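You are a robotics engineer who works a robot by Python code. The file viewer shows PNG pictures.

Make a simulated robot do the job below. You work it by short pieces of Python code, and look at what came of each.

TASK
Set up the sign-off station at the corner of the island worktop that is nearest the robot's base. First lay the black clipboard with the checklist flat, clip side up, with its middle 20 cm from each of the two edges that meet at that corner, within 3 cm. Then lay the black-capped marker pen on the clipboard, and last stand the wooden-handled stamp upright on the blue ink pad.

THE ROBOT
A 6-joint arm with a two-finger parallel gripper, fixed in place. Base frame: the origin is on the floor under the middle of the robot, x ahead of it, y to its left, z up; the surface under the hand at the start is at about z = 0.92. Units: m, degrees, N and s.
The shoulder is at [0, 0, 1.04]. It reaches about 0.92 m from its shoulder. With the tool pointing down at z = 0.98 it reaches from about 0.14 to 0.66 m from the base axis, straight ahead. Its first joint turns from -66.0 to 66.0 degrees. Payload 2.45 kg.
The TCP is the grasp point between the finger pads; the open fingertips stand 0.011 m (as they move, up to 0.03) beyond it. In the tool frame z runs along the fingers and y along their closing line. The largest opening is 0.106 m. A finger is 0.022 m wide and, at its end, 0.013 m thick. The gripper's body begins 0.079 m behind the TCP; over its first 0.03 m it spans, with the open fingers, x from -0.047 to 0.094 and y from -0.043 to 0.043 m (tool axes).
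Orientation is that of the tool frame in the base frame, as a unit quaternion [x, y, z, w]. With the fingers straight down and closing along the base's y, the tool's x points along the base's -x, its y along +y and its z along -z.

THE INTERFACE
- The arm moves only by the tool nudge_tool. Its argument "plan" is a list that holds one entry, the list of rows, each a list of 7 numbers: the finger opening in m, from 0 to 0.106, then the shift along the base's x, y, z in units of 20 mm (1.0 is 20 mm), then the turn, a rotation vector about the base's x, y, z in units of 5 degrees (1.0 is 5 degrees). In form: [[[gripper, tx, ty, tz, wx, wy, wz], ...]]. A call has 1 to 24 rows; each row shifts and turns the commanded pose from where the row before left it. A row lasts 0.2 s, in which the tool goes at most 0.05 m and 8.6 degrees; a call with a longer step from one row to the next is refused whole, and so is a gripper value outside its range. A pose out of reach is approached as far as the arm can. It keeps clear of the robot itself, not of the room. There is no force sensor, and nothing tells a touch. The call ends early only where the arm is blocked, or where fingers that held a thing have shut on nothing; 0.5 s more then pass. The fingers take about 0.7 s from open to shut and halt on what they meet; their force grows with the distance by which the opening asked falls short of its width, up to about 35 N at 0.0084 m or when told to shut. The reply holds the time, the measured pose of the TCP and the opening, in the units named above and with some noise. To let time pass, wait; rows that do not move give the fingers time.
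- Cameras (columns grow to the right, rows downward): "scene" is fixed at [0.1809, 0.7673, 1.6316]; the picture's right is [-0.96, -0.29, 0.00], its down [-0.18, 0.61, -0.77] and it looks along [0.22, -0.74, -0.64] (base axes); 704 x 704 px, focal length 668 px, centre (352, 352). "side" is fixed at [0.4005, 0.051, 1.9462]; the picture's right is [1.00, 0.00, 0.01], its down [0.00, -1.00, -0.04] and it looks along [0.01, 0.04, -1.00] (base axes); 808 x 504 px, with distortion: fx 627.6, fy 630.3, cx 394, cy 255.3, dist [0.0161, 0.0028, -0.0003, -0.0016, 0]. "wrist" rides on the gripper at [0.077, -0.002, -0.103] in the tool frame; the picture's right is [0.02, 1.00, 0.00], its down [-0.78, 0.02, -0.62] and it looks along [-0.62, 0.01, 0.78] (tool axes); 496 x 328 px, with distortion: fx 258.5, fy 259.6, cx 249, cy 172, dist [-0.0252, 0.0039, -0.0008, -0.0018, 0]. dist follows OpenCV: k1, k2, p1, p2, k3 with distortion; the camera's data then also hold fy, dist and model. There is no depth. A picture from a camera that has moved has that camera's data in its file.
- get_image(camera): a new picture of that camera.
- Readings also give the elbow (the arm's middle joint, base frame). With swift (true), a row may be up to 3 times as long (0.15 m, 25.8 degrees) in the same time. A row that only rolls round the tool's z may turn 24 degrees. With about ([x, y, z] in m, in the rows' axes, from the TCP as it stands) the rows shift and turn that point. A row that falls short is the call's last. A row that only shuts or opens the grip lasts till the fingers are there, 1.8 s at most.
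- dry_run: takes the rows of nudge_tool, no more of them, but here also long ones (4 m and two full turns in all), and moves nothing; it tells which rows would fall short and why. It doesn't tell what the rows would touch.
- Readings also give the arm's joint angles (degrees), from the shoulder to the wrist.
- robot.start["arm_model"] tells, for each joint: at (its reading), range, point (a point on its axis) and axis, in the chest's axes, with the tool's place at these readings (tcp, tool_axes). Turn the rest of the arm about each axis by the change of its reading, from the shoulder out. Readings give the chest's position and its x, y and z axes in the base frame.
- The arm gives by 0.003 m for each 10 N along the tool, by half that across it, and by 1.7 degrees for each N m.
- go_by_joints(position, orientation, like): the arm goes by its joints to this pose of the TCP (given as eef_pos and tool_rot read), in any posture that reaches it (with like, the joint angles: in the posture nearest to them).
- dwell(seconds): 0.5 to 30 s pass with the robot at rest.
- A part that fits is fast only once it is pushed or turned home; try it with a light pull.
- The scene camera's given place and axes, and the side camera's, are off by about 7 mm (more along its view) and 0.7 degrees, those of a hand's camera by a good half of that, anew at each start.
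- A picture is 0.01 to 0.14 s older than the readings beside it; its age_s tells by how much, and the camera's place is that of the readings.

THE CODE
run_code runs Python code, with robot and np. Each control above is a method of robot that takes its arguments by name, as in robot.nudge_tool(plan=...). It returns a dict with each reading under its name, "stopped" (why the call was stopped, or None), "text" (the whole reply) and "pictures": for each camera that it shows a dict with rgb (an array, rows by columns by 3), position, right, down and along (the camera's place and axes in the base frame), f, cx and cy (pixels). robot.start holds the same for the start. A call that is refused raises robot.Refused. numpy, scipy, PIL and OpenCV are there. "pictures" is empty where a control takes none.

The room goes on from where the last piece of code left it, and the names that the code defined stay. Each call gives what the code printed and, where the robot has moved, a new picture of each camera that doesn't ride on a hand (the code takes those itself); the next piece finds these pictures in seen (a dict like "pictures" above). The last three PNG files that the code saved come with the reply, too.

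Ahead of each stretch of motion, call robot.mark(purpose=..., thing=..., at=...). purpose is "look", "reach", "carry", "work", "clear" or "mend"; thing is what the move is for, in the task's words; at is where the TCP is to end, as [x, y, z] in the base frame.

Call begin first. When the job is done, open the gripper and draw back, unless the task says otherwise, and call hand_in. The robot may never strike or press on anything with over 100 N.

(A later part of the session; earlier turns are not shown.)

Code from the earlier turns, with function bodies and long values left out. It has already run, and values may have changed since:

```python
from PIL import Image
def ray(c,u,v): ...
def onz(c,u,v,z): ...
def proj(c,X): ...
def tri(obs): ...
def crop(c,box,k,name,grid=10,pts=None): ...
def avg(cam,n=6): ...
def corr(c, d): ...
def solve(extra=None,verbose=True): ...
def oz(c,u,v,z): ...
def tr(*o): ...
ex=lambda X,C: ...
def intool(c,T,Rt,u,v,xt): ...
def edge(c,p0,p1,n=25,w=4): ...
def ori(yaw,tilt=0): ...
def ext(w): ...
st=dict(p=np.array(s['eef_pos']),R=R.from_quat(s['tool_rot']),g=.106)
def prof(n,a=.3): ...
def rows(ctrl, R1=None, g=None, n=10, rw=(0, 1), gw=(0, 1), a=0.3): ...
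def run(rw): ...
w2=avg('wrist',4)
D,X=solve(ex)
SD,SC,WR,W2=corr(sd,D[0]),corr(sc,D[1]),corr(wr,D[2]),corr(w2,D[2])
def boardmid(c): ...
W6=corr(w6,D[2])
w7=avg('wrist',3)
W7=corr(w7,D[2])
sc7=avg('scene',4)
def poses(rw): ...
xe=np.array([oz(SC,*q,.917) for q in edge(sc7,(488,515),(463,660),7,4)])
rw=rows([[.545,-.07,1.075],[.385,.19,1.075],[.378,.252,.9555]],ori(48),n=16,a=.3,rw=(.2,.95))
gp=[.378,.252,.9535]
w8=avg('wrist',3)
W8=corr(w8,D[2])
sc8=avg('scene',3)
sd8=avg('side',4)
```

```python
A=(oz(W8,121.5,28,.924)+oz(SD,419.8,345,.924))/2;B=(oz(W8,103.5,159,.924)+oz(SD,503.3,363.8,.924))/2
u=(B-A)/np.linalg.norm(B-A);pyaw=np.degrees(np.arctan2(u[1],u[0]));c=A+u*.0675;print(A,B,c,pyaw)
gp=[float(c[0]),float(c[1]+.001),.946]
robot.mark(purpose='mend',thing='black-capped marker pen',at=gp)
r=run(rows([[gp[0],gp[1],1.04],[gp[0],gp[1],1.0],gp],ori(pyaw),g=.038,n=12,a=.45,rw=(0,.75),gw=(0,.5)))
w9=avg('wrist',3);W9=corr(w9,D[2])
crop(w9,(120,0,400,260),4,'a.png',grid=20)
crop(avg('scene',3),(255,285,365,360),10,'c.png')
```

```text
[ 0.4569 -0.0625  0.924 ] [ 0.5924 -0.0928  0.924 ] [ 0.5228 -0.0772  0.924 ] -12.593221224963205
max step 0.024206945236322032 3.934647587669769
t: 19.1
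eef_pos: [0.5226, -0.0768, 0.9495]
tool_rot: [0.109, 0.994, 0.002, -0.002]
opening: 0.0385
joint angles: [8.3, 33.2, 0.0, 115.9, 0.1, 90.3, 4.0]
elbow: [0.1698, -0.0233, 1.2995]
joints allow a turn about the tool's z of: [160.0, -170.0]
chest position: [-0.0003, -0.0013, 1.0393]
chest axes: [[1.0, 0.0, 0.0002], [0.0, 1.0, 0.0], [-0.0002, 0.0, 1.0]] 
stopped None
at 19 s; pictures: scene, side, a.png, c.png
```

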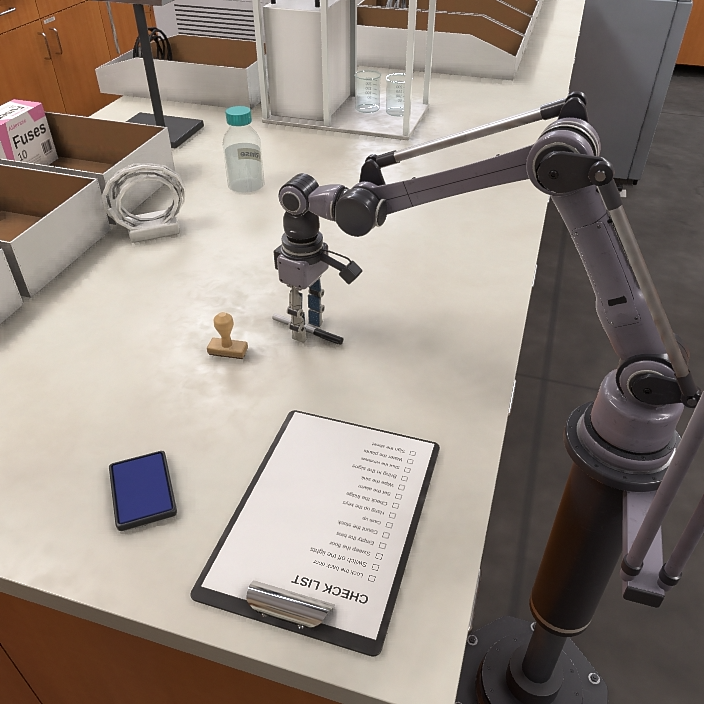

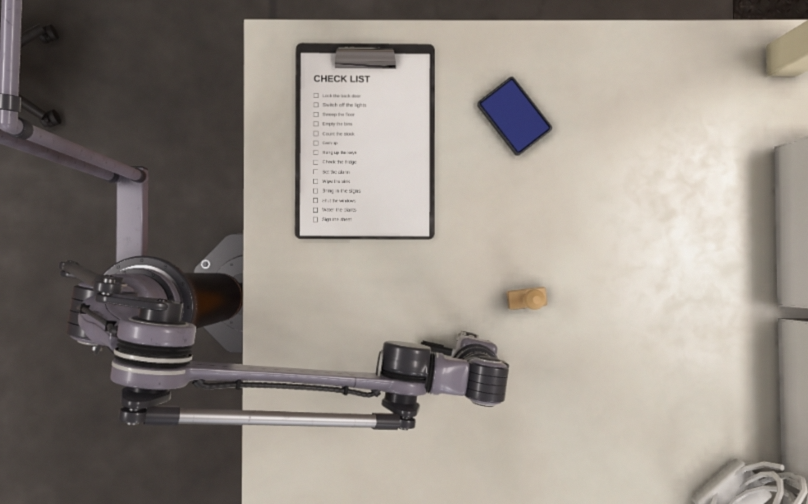

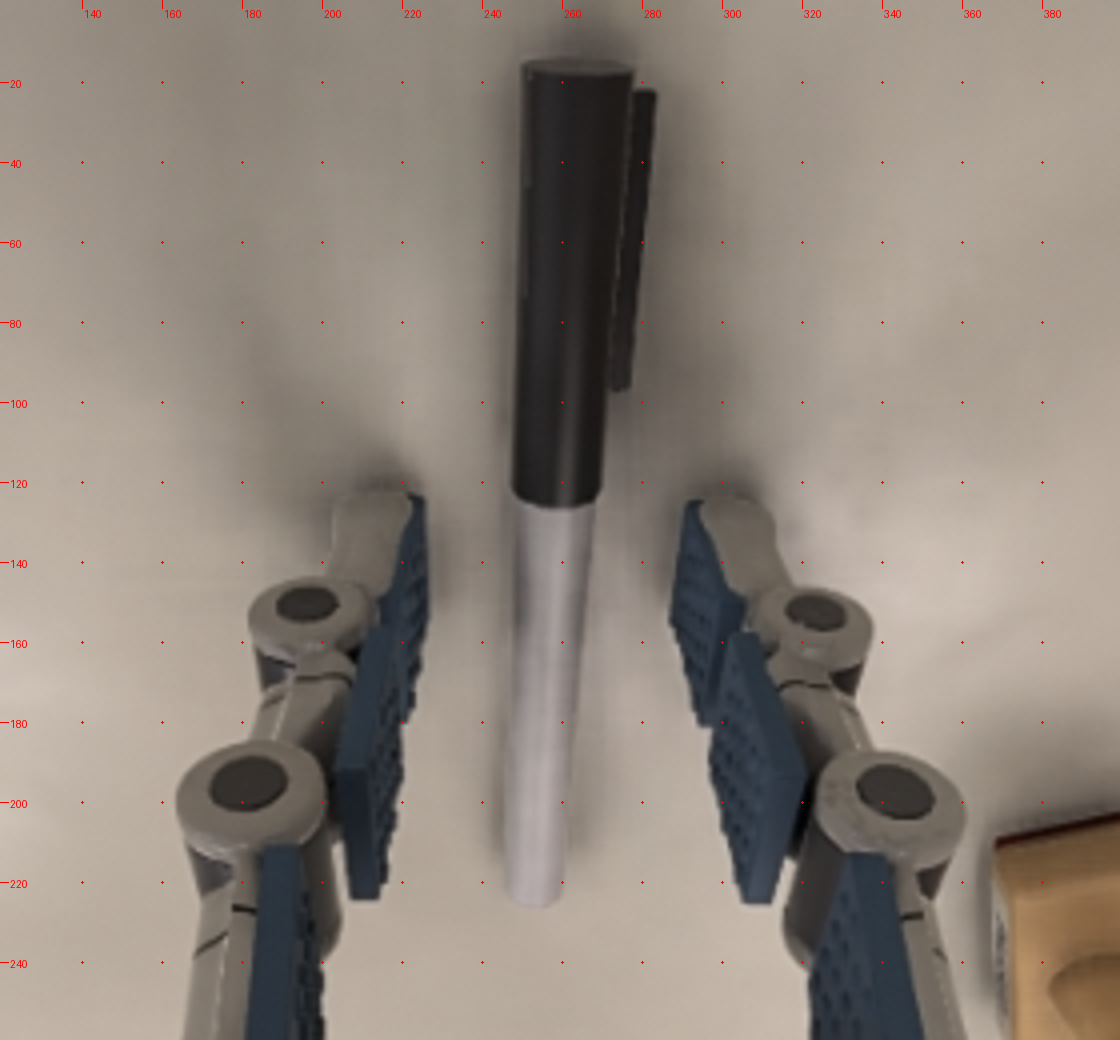

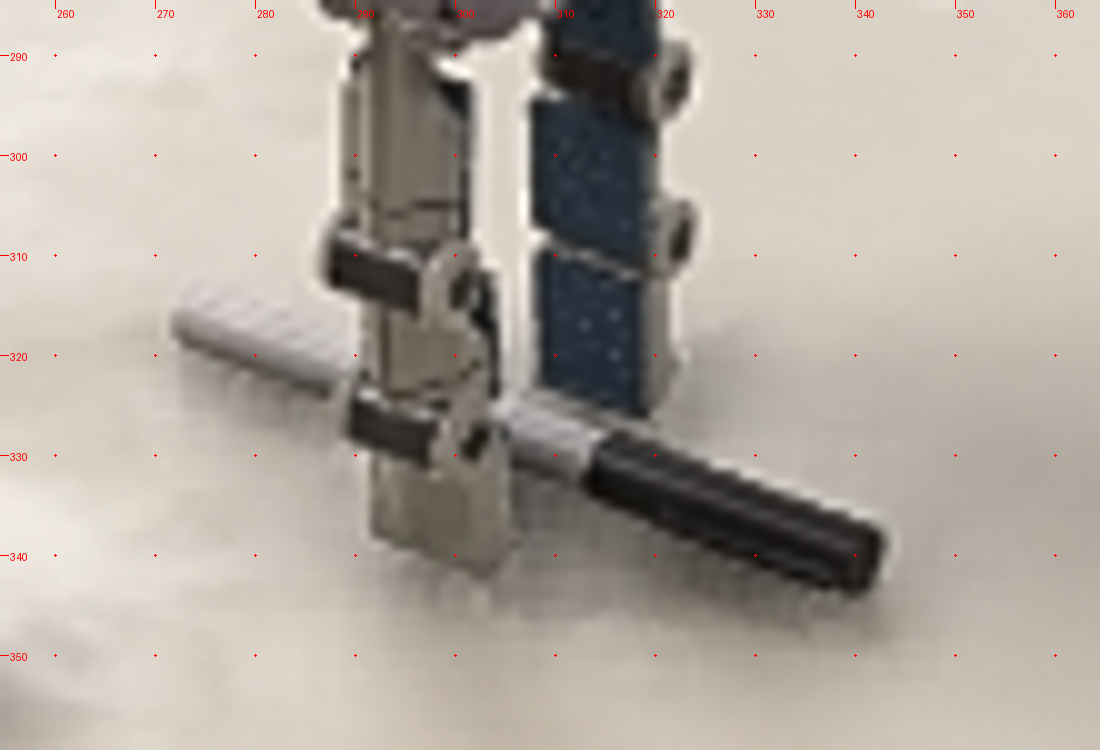

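```python
r=run([[.030,0,0,.125,0,0,0],[.020,0,0,0,0,0,0],[.0095,0,0,0,0,0,0]])
w10=avg('wrist',3);W10=corr(w10,D[2])
crop(w10,(120,0,400,260),4,'a.png',grid=20)
crop(w10,(205,105,315,185),12,'c.png')
```

```text
max step 0.0025 0.0
t: 20.5
eef_pos: [0.5224, -0.0767, 0.9494]
tool_rot: [0.108, 0.994, 0.0, -0.001]
opening: 0.013
joint angles: [8.3, 33.0, 0.0, 116.1, 0.0, 90.1, 4.1]
elbow: [0.168, -0.0233, 1.3017]
joints allow a turn about the tool's z of: [160.0, -170.0]
chest position: [-0.0002, -0.0013, 1.0393]
chest axes: [[1.0, 0.0, 0.0001], [0.0, 1.0, 0.0], [-0.0001, 0.0, 1.0]] 
stopped None
at 21 s; pictures: scene, side, a.png, c.png
```

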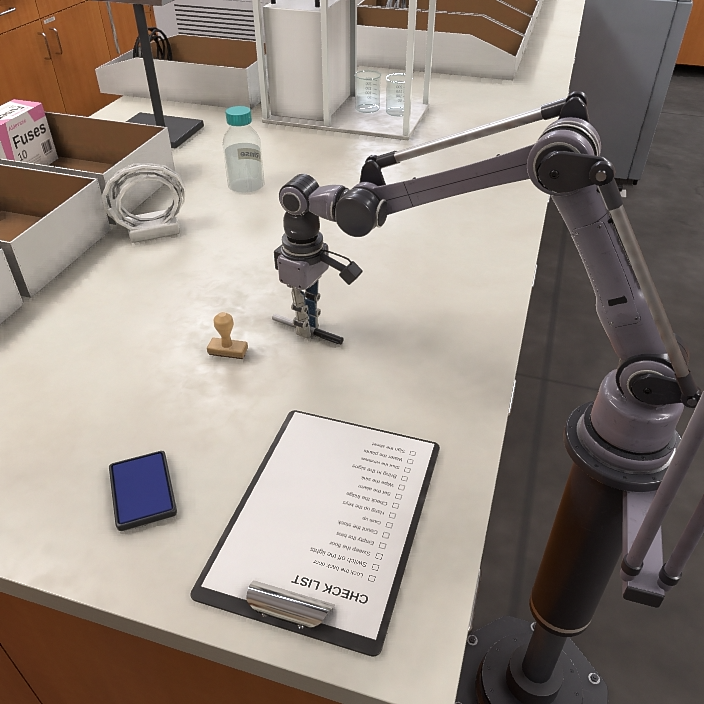

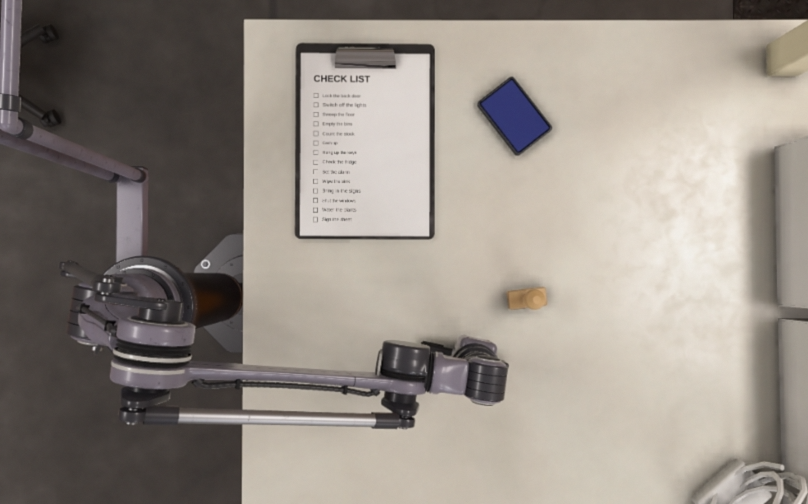

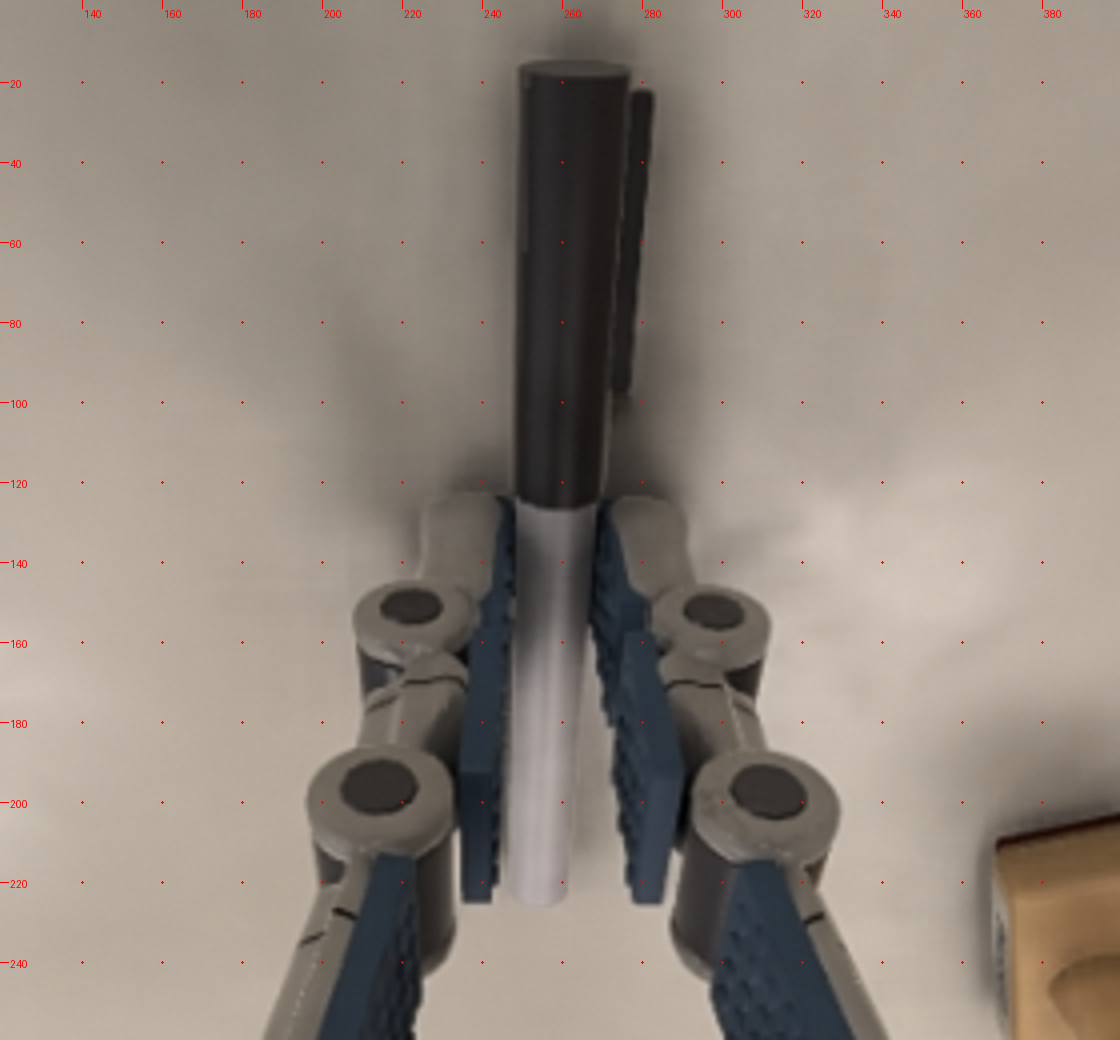

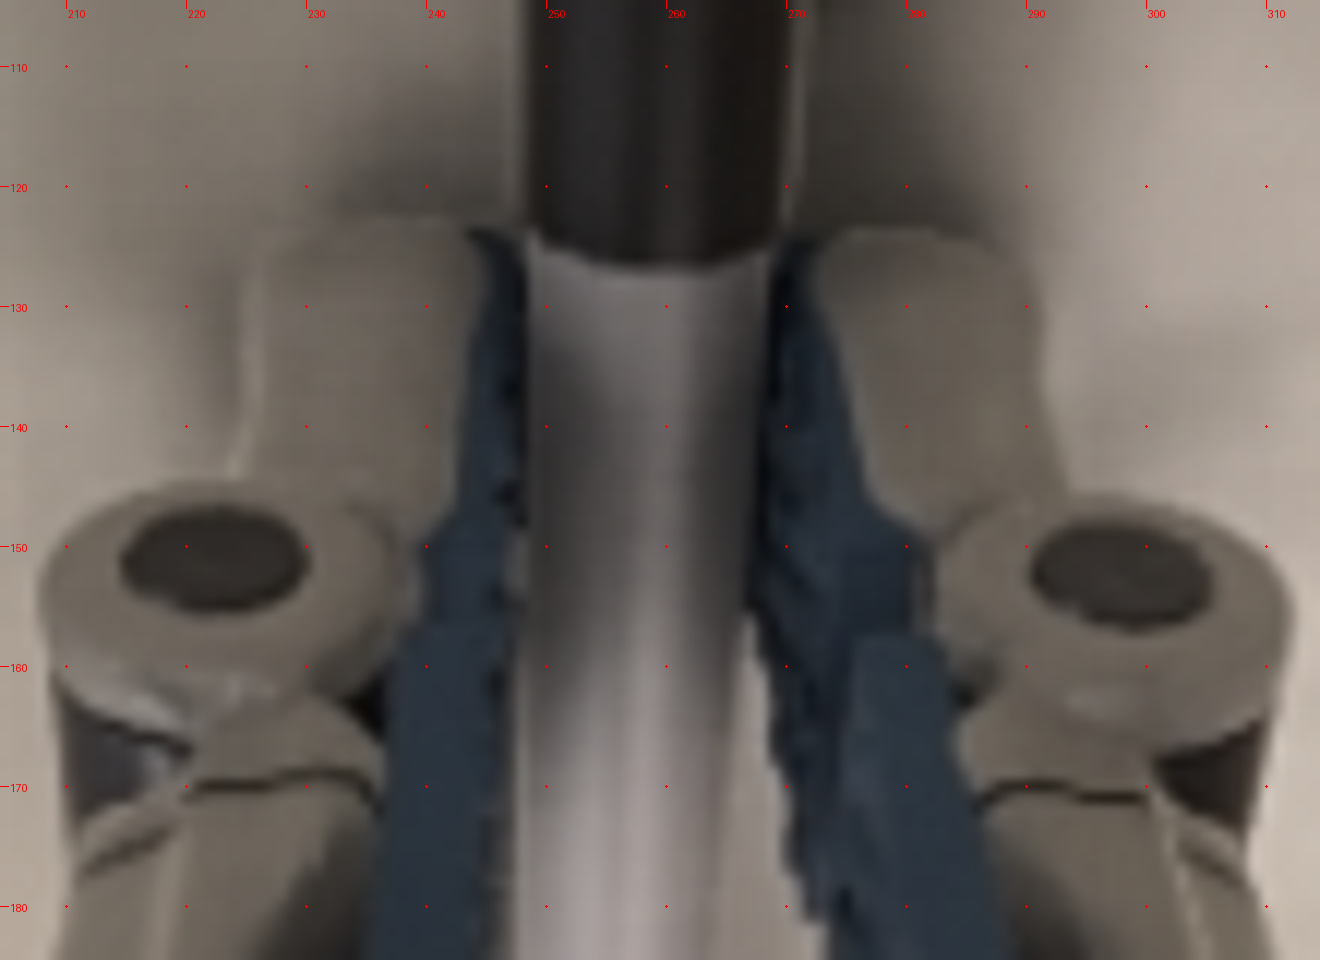

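```python
robot.mark(purpose='carry',thing='black-capped marker pen',at=[.378,.24,.9535])
r=run(rows([st['p']+[0,0,.013]],None,n=4))
w11=avg('wrist',3);W11=corr(w11,D[2])
Image.fromarray(np.hstack([w10['rgb'][0:240,200:320],w11['rgb'][0:240,200:320],np.clip(128+3*(w11['rgb'][0:240,200:320].astype(int)-w10['rgb'][0:240,200:320]),0,255).astype(np.uint8)])).resize((1440,960),Image.BICUBIC).save('a.png')
```

```text
max step 0.004146982952709433 0.0
t: 21.6
eef_pos: [0.5239, -0.0758, 0.961]
tool_rot: [0.108, 0.994, 0.0, -0.001]
opening: 0.013
joint angles: [8.3, 32.4, 0.0, 114.1, 0.0, 90.1, 4.1]
elbow: [0.164, -0.0239, 1.3044]
joints allow a turn about the tool's z of: [160.0, -170.0]
chest position: [-0.0001, -0.0013, 1.0393]
chest axes: [[1.0, 0.0, 0.0], [0.0, 1.0, 0.0], [0.0, 0.0, 1.0]] 
stopped None
at 22 s; pictures: scene, side, a.png
```

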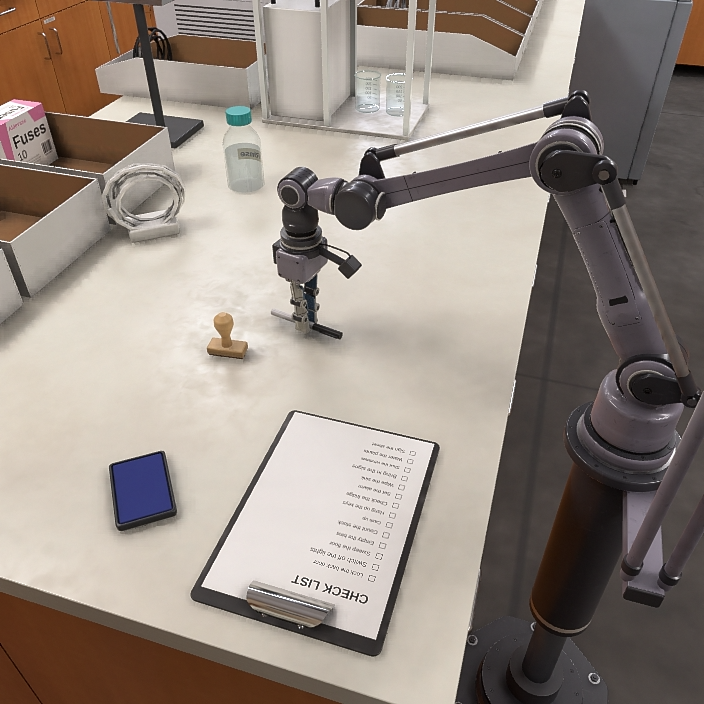

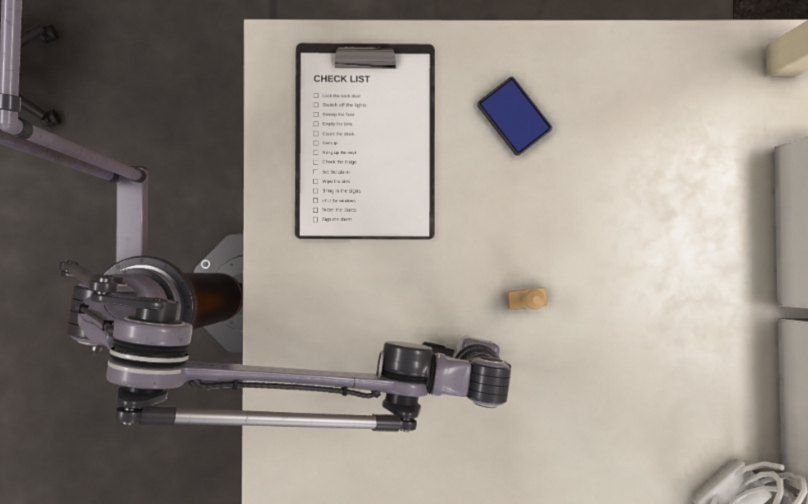

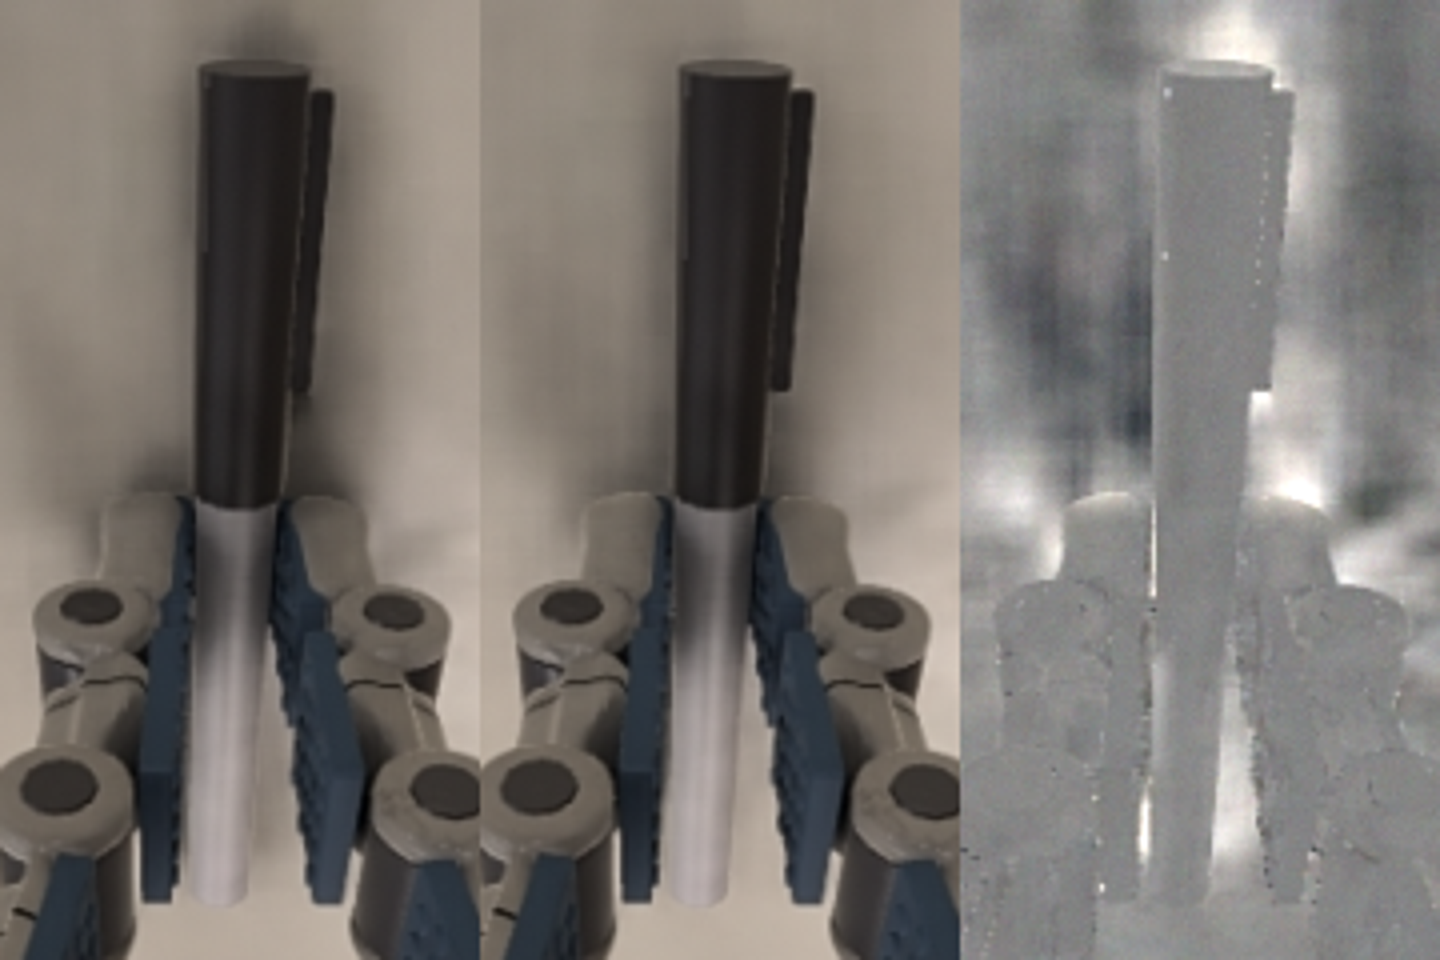

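```python
gp=[.378,.24,.9535]
rw=rows([[.49,-.04,.982],[.385,.225,.995],gp],ori(42),n=17,a=.35,rw=(.1,.92))
print([(round(pp[2],3),round(float(np.linalg.norm((pp+Q.apply([[x,0,.025] for x in np.linspace(-.07,.07,15)])-[.598,.011,0])[:,:2],axis=1).min()),3)) for pp,Q in poses(rw)])
r=run(rw)
w12=avg('wrist',3);W12=corr(w12,D[2]);sc12=avg('scene',3)
crop(w12,(0,0,496,328),3,'a.png',grid=20)
crop(sc12,(255,445,385,535),9,'c.png')
```

```text
[(np.float64(0.962), 0.099), (np.float64(0.965), 0.092), (np.float64(0.969), 0.08), (np.float64(0.972), 0.062), (np.float64(0.975), 0.049), (np.float64(0.978), 0.056), (np.float64(0.979), 0.078), (np.float64(0.98), 0.107), (np.float64(0.981), 0.139), (np.float64(0.98), 0.172), (np.float64(0.979), 0.205), (np.float64(0.977), 0.239), (np.float64(0.974), 0.269), (np.float64(0.969), 0.292), (np.float64(0.963), 0.308), (np.float64(0.957), 0.316), (np.float64(0.954), 0.317)]
max step 0.02810705557334933 5.233923189800168
t: 25.4
eef_pos: [0.3782, 0.2409, 0.9525]
tool_rot: [-0.357, 0.934, 0.002, 0.002]
opening: 0.013
joint angles: [-32.3, 19.5, 0.0, 122.4, 0.2, 89.8, -9.5]
elbow: [0.0878, 0.0565, 1.3366]
joints allow a turn about the tool's z of: [180.0, -160.0]
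chest position: [-0.0001, -0.0013, 1.0393]
chest axes: [[1.0, 0.0, 0.0], [0.0, 1.0, 0.0], [0.0, 0.0, 1.0]] 
stopped None
at 25 s; pictures: scene, side, a.png, c.png
```

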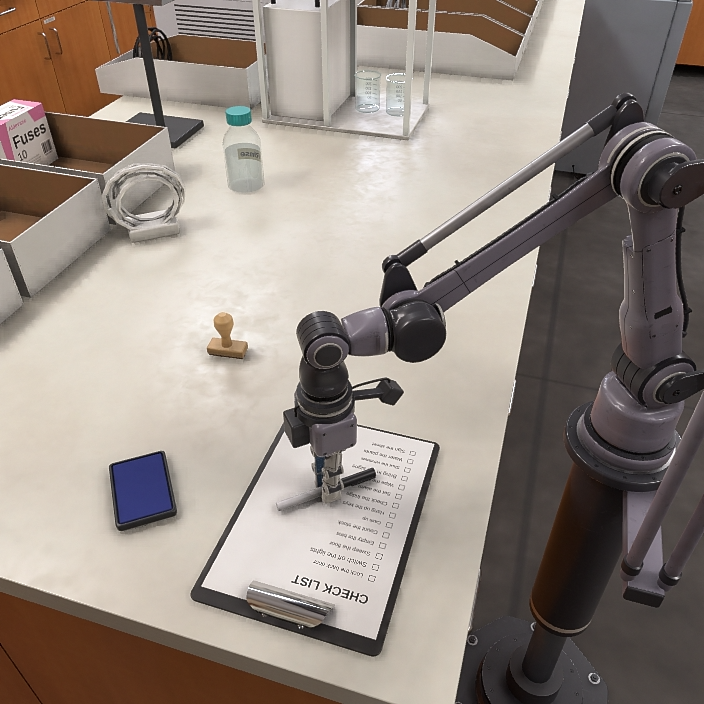

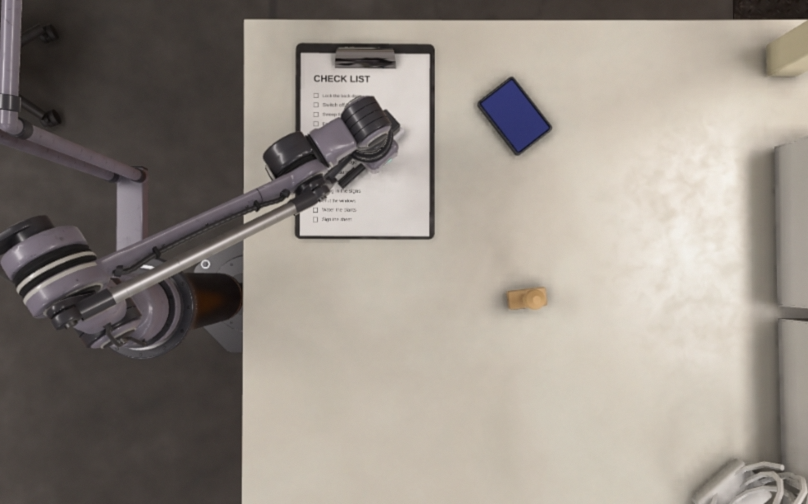

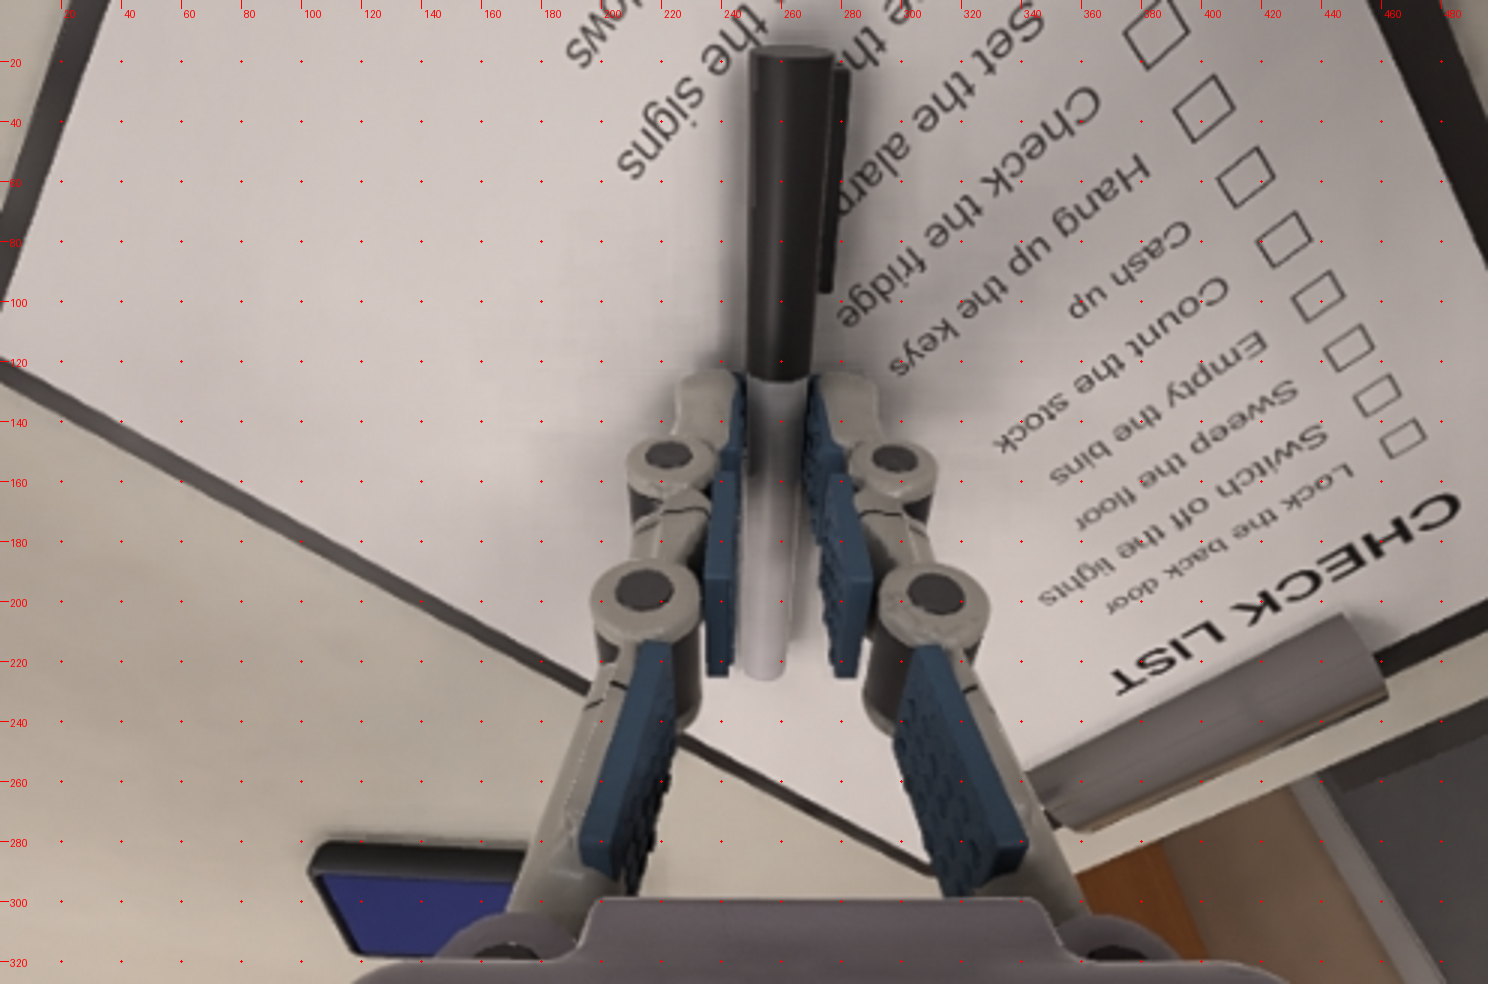

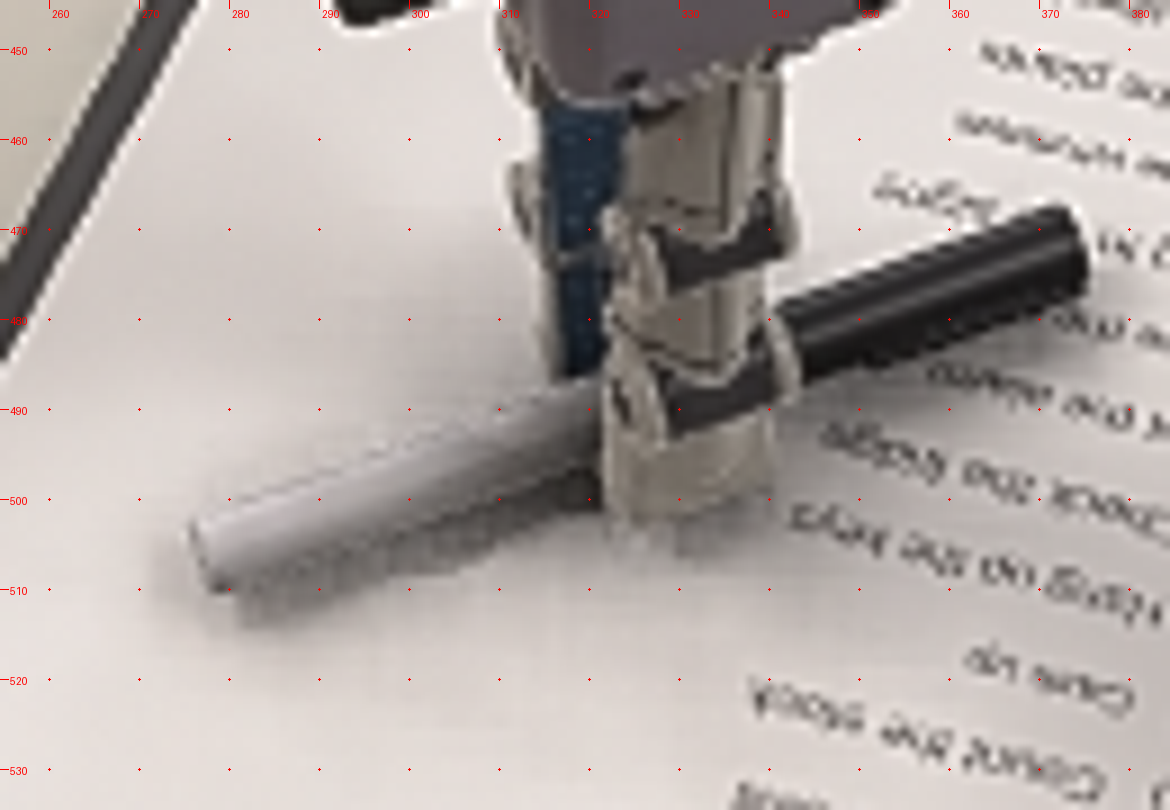

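```python
S0=np.array([.629,.014])
print('knob',tr((W8,188.7,237),(SC,223.2,321.5),(SD,534.5,299),(W6,390.5,220)))
print('knob dia',19.7/668.1*((np.array([.629,.014,.982])-SC['position'])@SC['along']))
a_,b_=oz(SD,507,290.7,.935),oz(SD,544.5,286.3,.935);print('stamp yaw',np.degrees(np.arctan2(*(b_-a_)[1::-1])),np.linalg.norm(b_-a_))
a_,b_=oz(W6,345.5,139.5,.92),oz(W6,378.5,134.5,.92);print('stamp yaw',np.degrees(np.arctan2(*(b_-a_)[1::-1]))-90,np.linalg.norm(b_-a_),a_,b_)
padc=np.mean([X['pad%d'%i] for i in (1,2,3,4)],0);dd=X['pad3']+X['pad4']-X['pad1']-X['pad2'];padyaw=np.degrees(np.arctan2(dd[1],dd[0]));print(padc,padyaw)
def longrow(p0,Q0,p1,Q1,g): return [g]+[float(x) for x in (np.array(p1)-p0)/.02]+[float(x) for x in (Q1*Q0.inv()).as_rotvec(degrees=True)/5]
for tilt in (12,16):
    Qg,Qp=ori(59,tilt),ori(0,tilt)
    G=np.r_[S0,.981]-Qg.apply([0,0,.014]);Pl=np.r_[padc[:2],.990]-Qp.apply([0,0,.014])
    seq=[(st['p'],st['R']),(G-Qg.apply([0,0,.05]),Qg),(G,Qg),(G+[0,0,.04],Qg),((G+Pl)/2+[0,0,.04],ori(30,tilt)),(Pl+[0,0,.03],Qp),(Pl,Qp),(Pl-Qp.apply([0,0,.07]),Qp)]
    print(tilt,G,Pl,Qg.apply([0,0,1]),robot.dry_run(plan=[[longrow(*seq[i],*seq[i+1],.06) for i in range(len(seq)-1)]])['text'])
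```

```text
knob (array([0.628 , 0.0145, 0.9822]), [0.0009, 0.0007, 0.0019, 0.0023])
knob dia 0.031232561582415327
stamp yaw 6.4833421495404115 0.060667294708029444
stamp yaw 7.056828078922109 0.025396800514025285 [0.6017 0.0002 0.92  ] [0.5986 0.0254 0.92  ]
[0.6121 0.3082 0.9275] -52.40907605579333
12 [0.6275 0.0115 0.9947] [0.6092 0.3082 1.0037] [ 0.1071  0.1782 -0.9781] every row is in reach
16 [0.627  0.0107 0.9945] [0.6082 0.3082 1.0035] [ 0.142   0.2363 -0.9613] every row is in reach
at 25 s; pictures: scene, side
```

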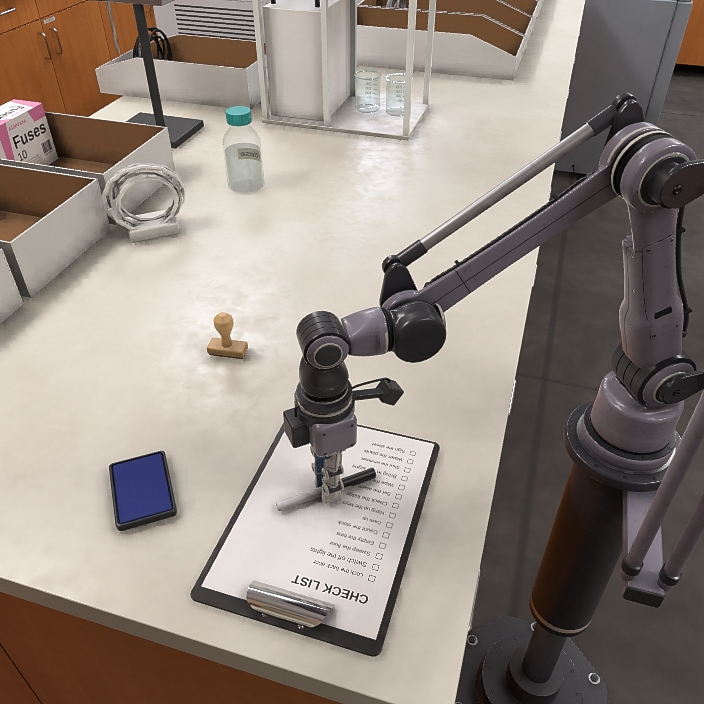

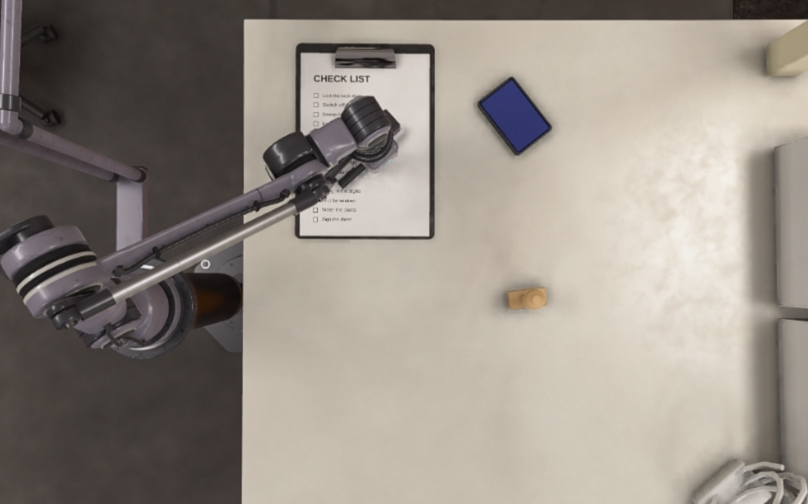

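```python
up=st['p']+[0,0,.03]
robot.mark(purpose='clear',thing='black-capped marker pen',at=[float(x) for x in up])
st['g']=.032
r=run([[.032,0,0,0,0,0,0]]+rows([up],None,g=.04,n=3))
Qg=ori(59,16);K=np.array([.6285,.0145,.982]);G=K-Qg.apply([0,0,.014]);pre=G-Qg.apply([0,0,.05])
robot.mark(purpose='reach',thing='wooden-handled stamp',at=[float(x) for x in G])
r=run(rows([[.40,.22,1.07],pre-Qg.apply([0,0,.07])+[-.01,.01,0],pre],Qg,g=.06,n=13,a=.33,rw=(.05,.92),gw=(0,.6)))
w13=avg('wrist',4);W13=corr(w13,D[2])
pts=[proj(W13,q)[0]-.5 for q in [K,[.6285,.0145,.996]]];print(pts)
crop(w13,(0,0,496,328),3,'a.png',grid=20,pts=pts)
```

```text
max step 0.012788198178986354 0.0
t: 26.8
eef_pos: [0.3779, 0.2378, 0.9823]
tool_rot: [-0.357, 0.934, 0.002, 0.002]
opening: 0.04
joint angles: [-32.1, 16.6, 0.0, 117.0, 0.2, 89.8, -9.7]
elbow: [0.0772, 0.0476, 1.3388]
joints allow a turn about the tool's z of: [180.0, -160.0]
chest position: [-0.0001, -0.0013, 1.0393]
chest axes: [[1.0, 0.0, 0.0], [0.0, 1.0, 0.0], [0.0, 0.0, 1.0]] 
stopped None
max step 0.03859150223956089 2.699712683841941
t: 29.9
eef_pos: [0.6203, 0.0013, 1.0429]
tool_rot: [-0.488, 0.862, 0.065, 0.119]
opening: 0.0586
joint angles: [4.9, 40.7, 0.0, 93.1, 14.0, 83.0, -64.8]
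elbow: [0.2051, -0.0187, 1.2785]
joints allow a turn about the tool's z of: [230.0, -100.0]
chest position: [-0.0001, -0.0013, 1.0393]
chest axes: [[1.0, 0.0, 0.0], [0.0, 1.0, 0.0], [0.0, 0.0, 1.0]] 
stopped None
[array([256.9586, 111.8037]), array([257.1743, 125.6239])]
at 30 s; pictures: scene, side, a.png
```

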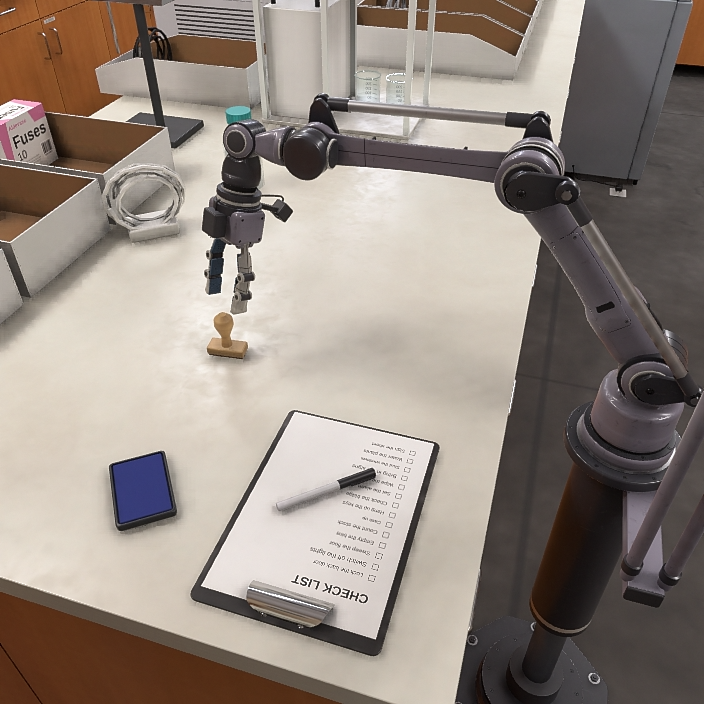

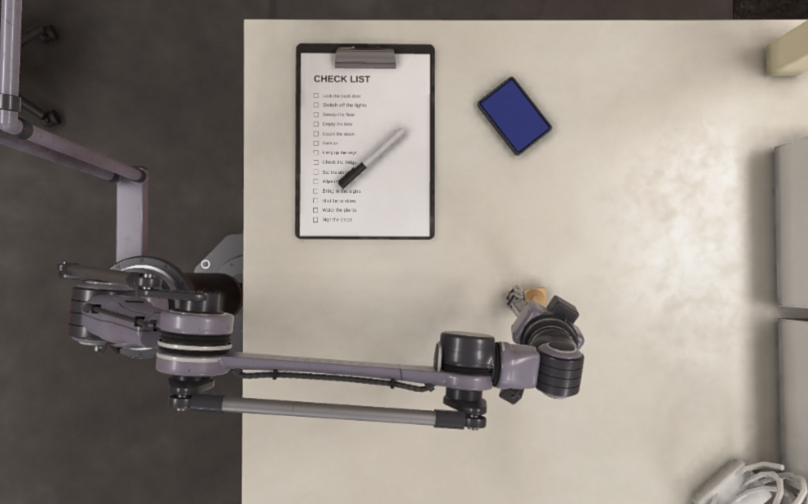

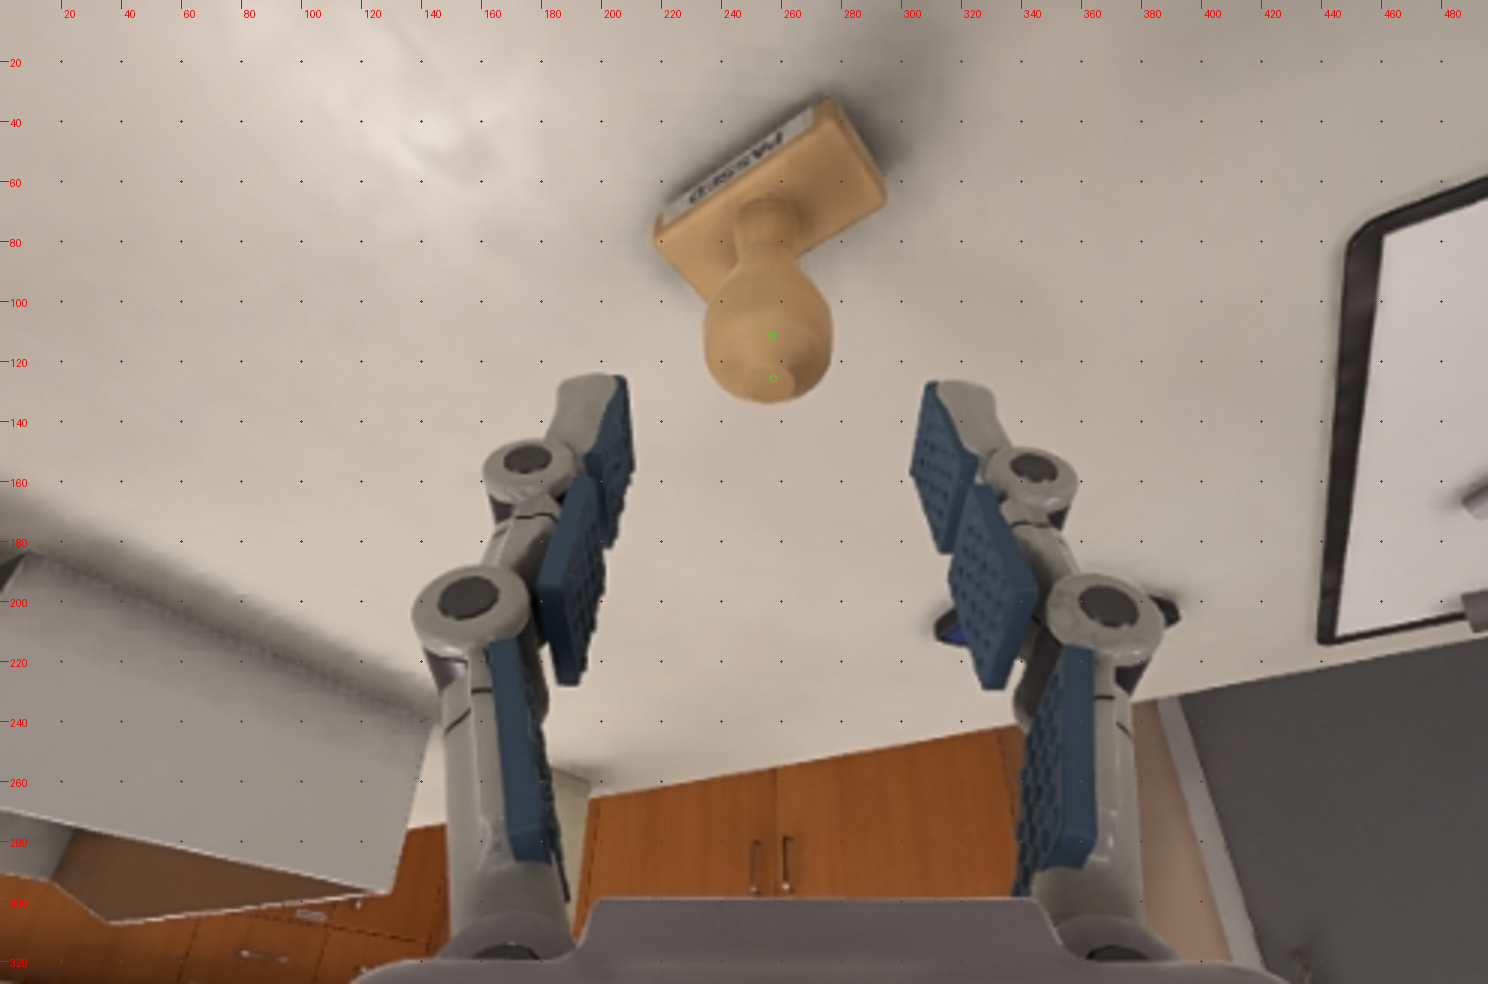

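```python
Kw=oz(W13,256,127.5,.996);print(Kw)
G=np.r_[Kw[:2],.982]-Qg.apply([0,.0015,.013]);print(G)
robot.mark(purpose='reach',thing='wooden-handled stamp',at=[float(x) for x in G])
r=run(rows([G],Qg,g=.052,n=6,a=.4)+[[.046,0,0,0,0,0,0],[.0275,0,0,0,0,0,0]])
w14=avg('wrist',3);W14=corr(w14,D[2]);sc14=avg('scene',3)
crop(w14,(130,20,390,240),4,'a.png',grid=20)
crop(sc14,(180,270,280,370),9,'c.png')
```

```text
[0.63   0.0157 0.996 ]
[0.6295 0.0118 0.9945]
max step 0.01178476413492857 0.11091606307289062
t: 32.0
eef_pos: [0.629, 0.0112, 0.9958]
tool_rot: [-0.487, 0.862, 0.072, 0.12]
opening: 0.031
joint angles: [4.3, 43.8, 0.0, 100.6, 14.7, 83.1, -64.1]
elbow: [0.2155, -0.0184, 1.2659]
joints allow a turn about the tool's z of: [230.0, -100.0]
chest position: [-0.0001, -0.0013, 1.0393]
chest axes: [[1.0, 0.0, 0.0], [0.0, 1.0, 0.0], [0.0, 0.0, 1.0]] 
stopped None
at 32 s; pictures: scene, side, a.png, c.png
```

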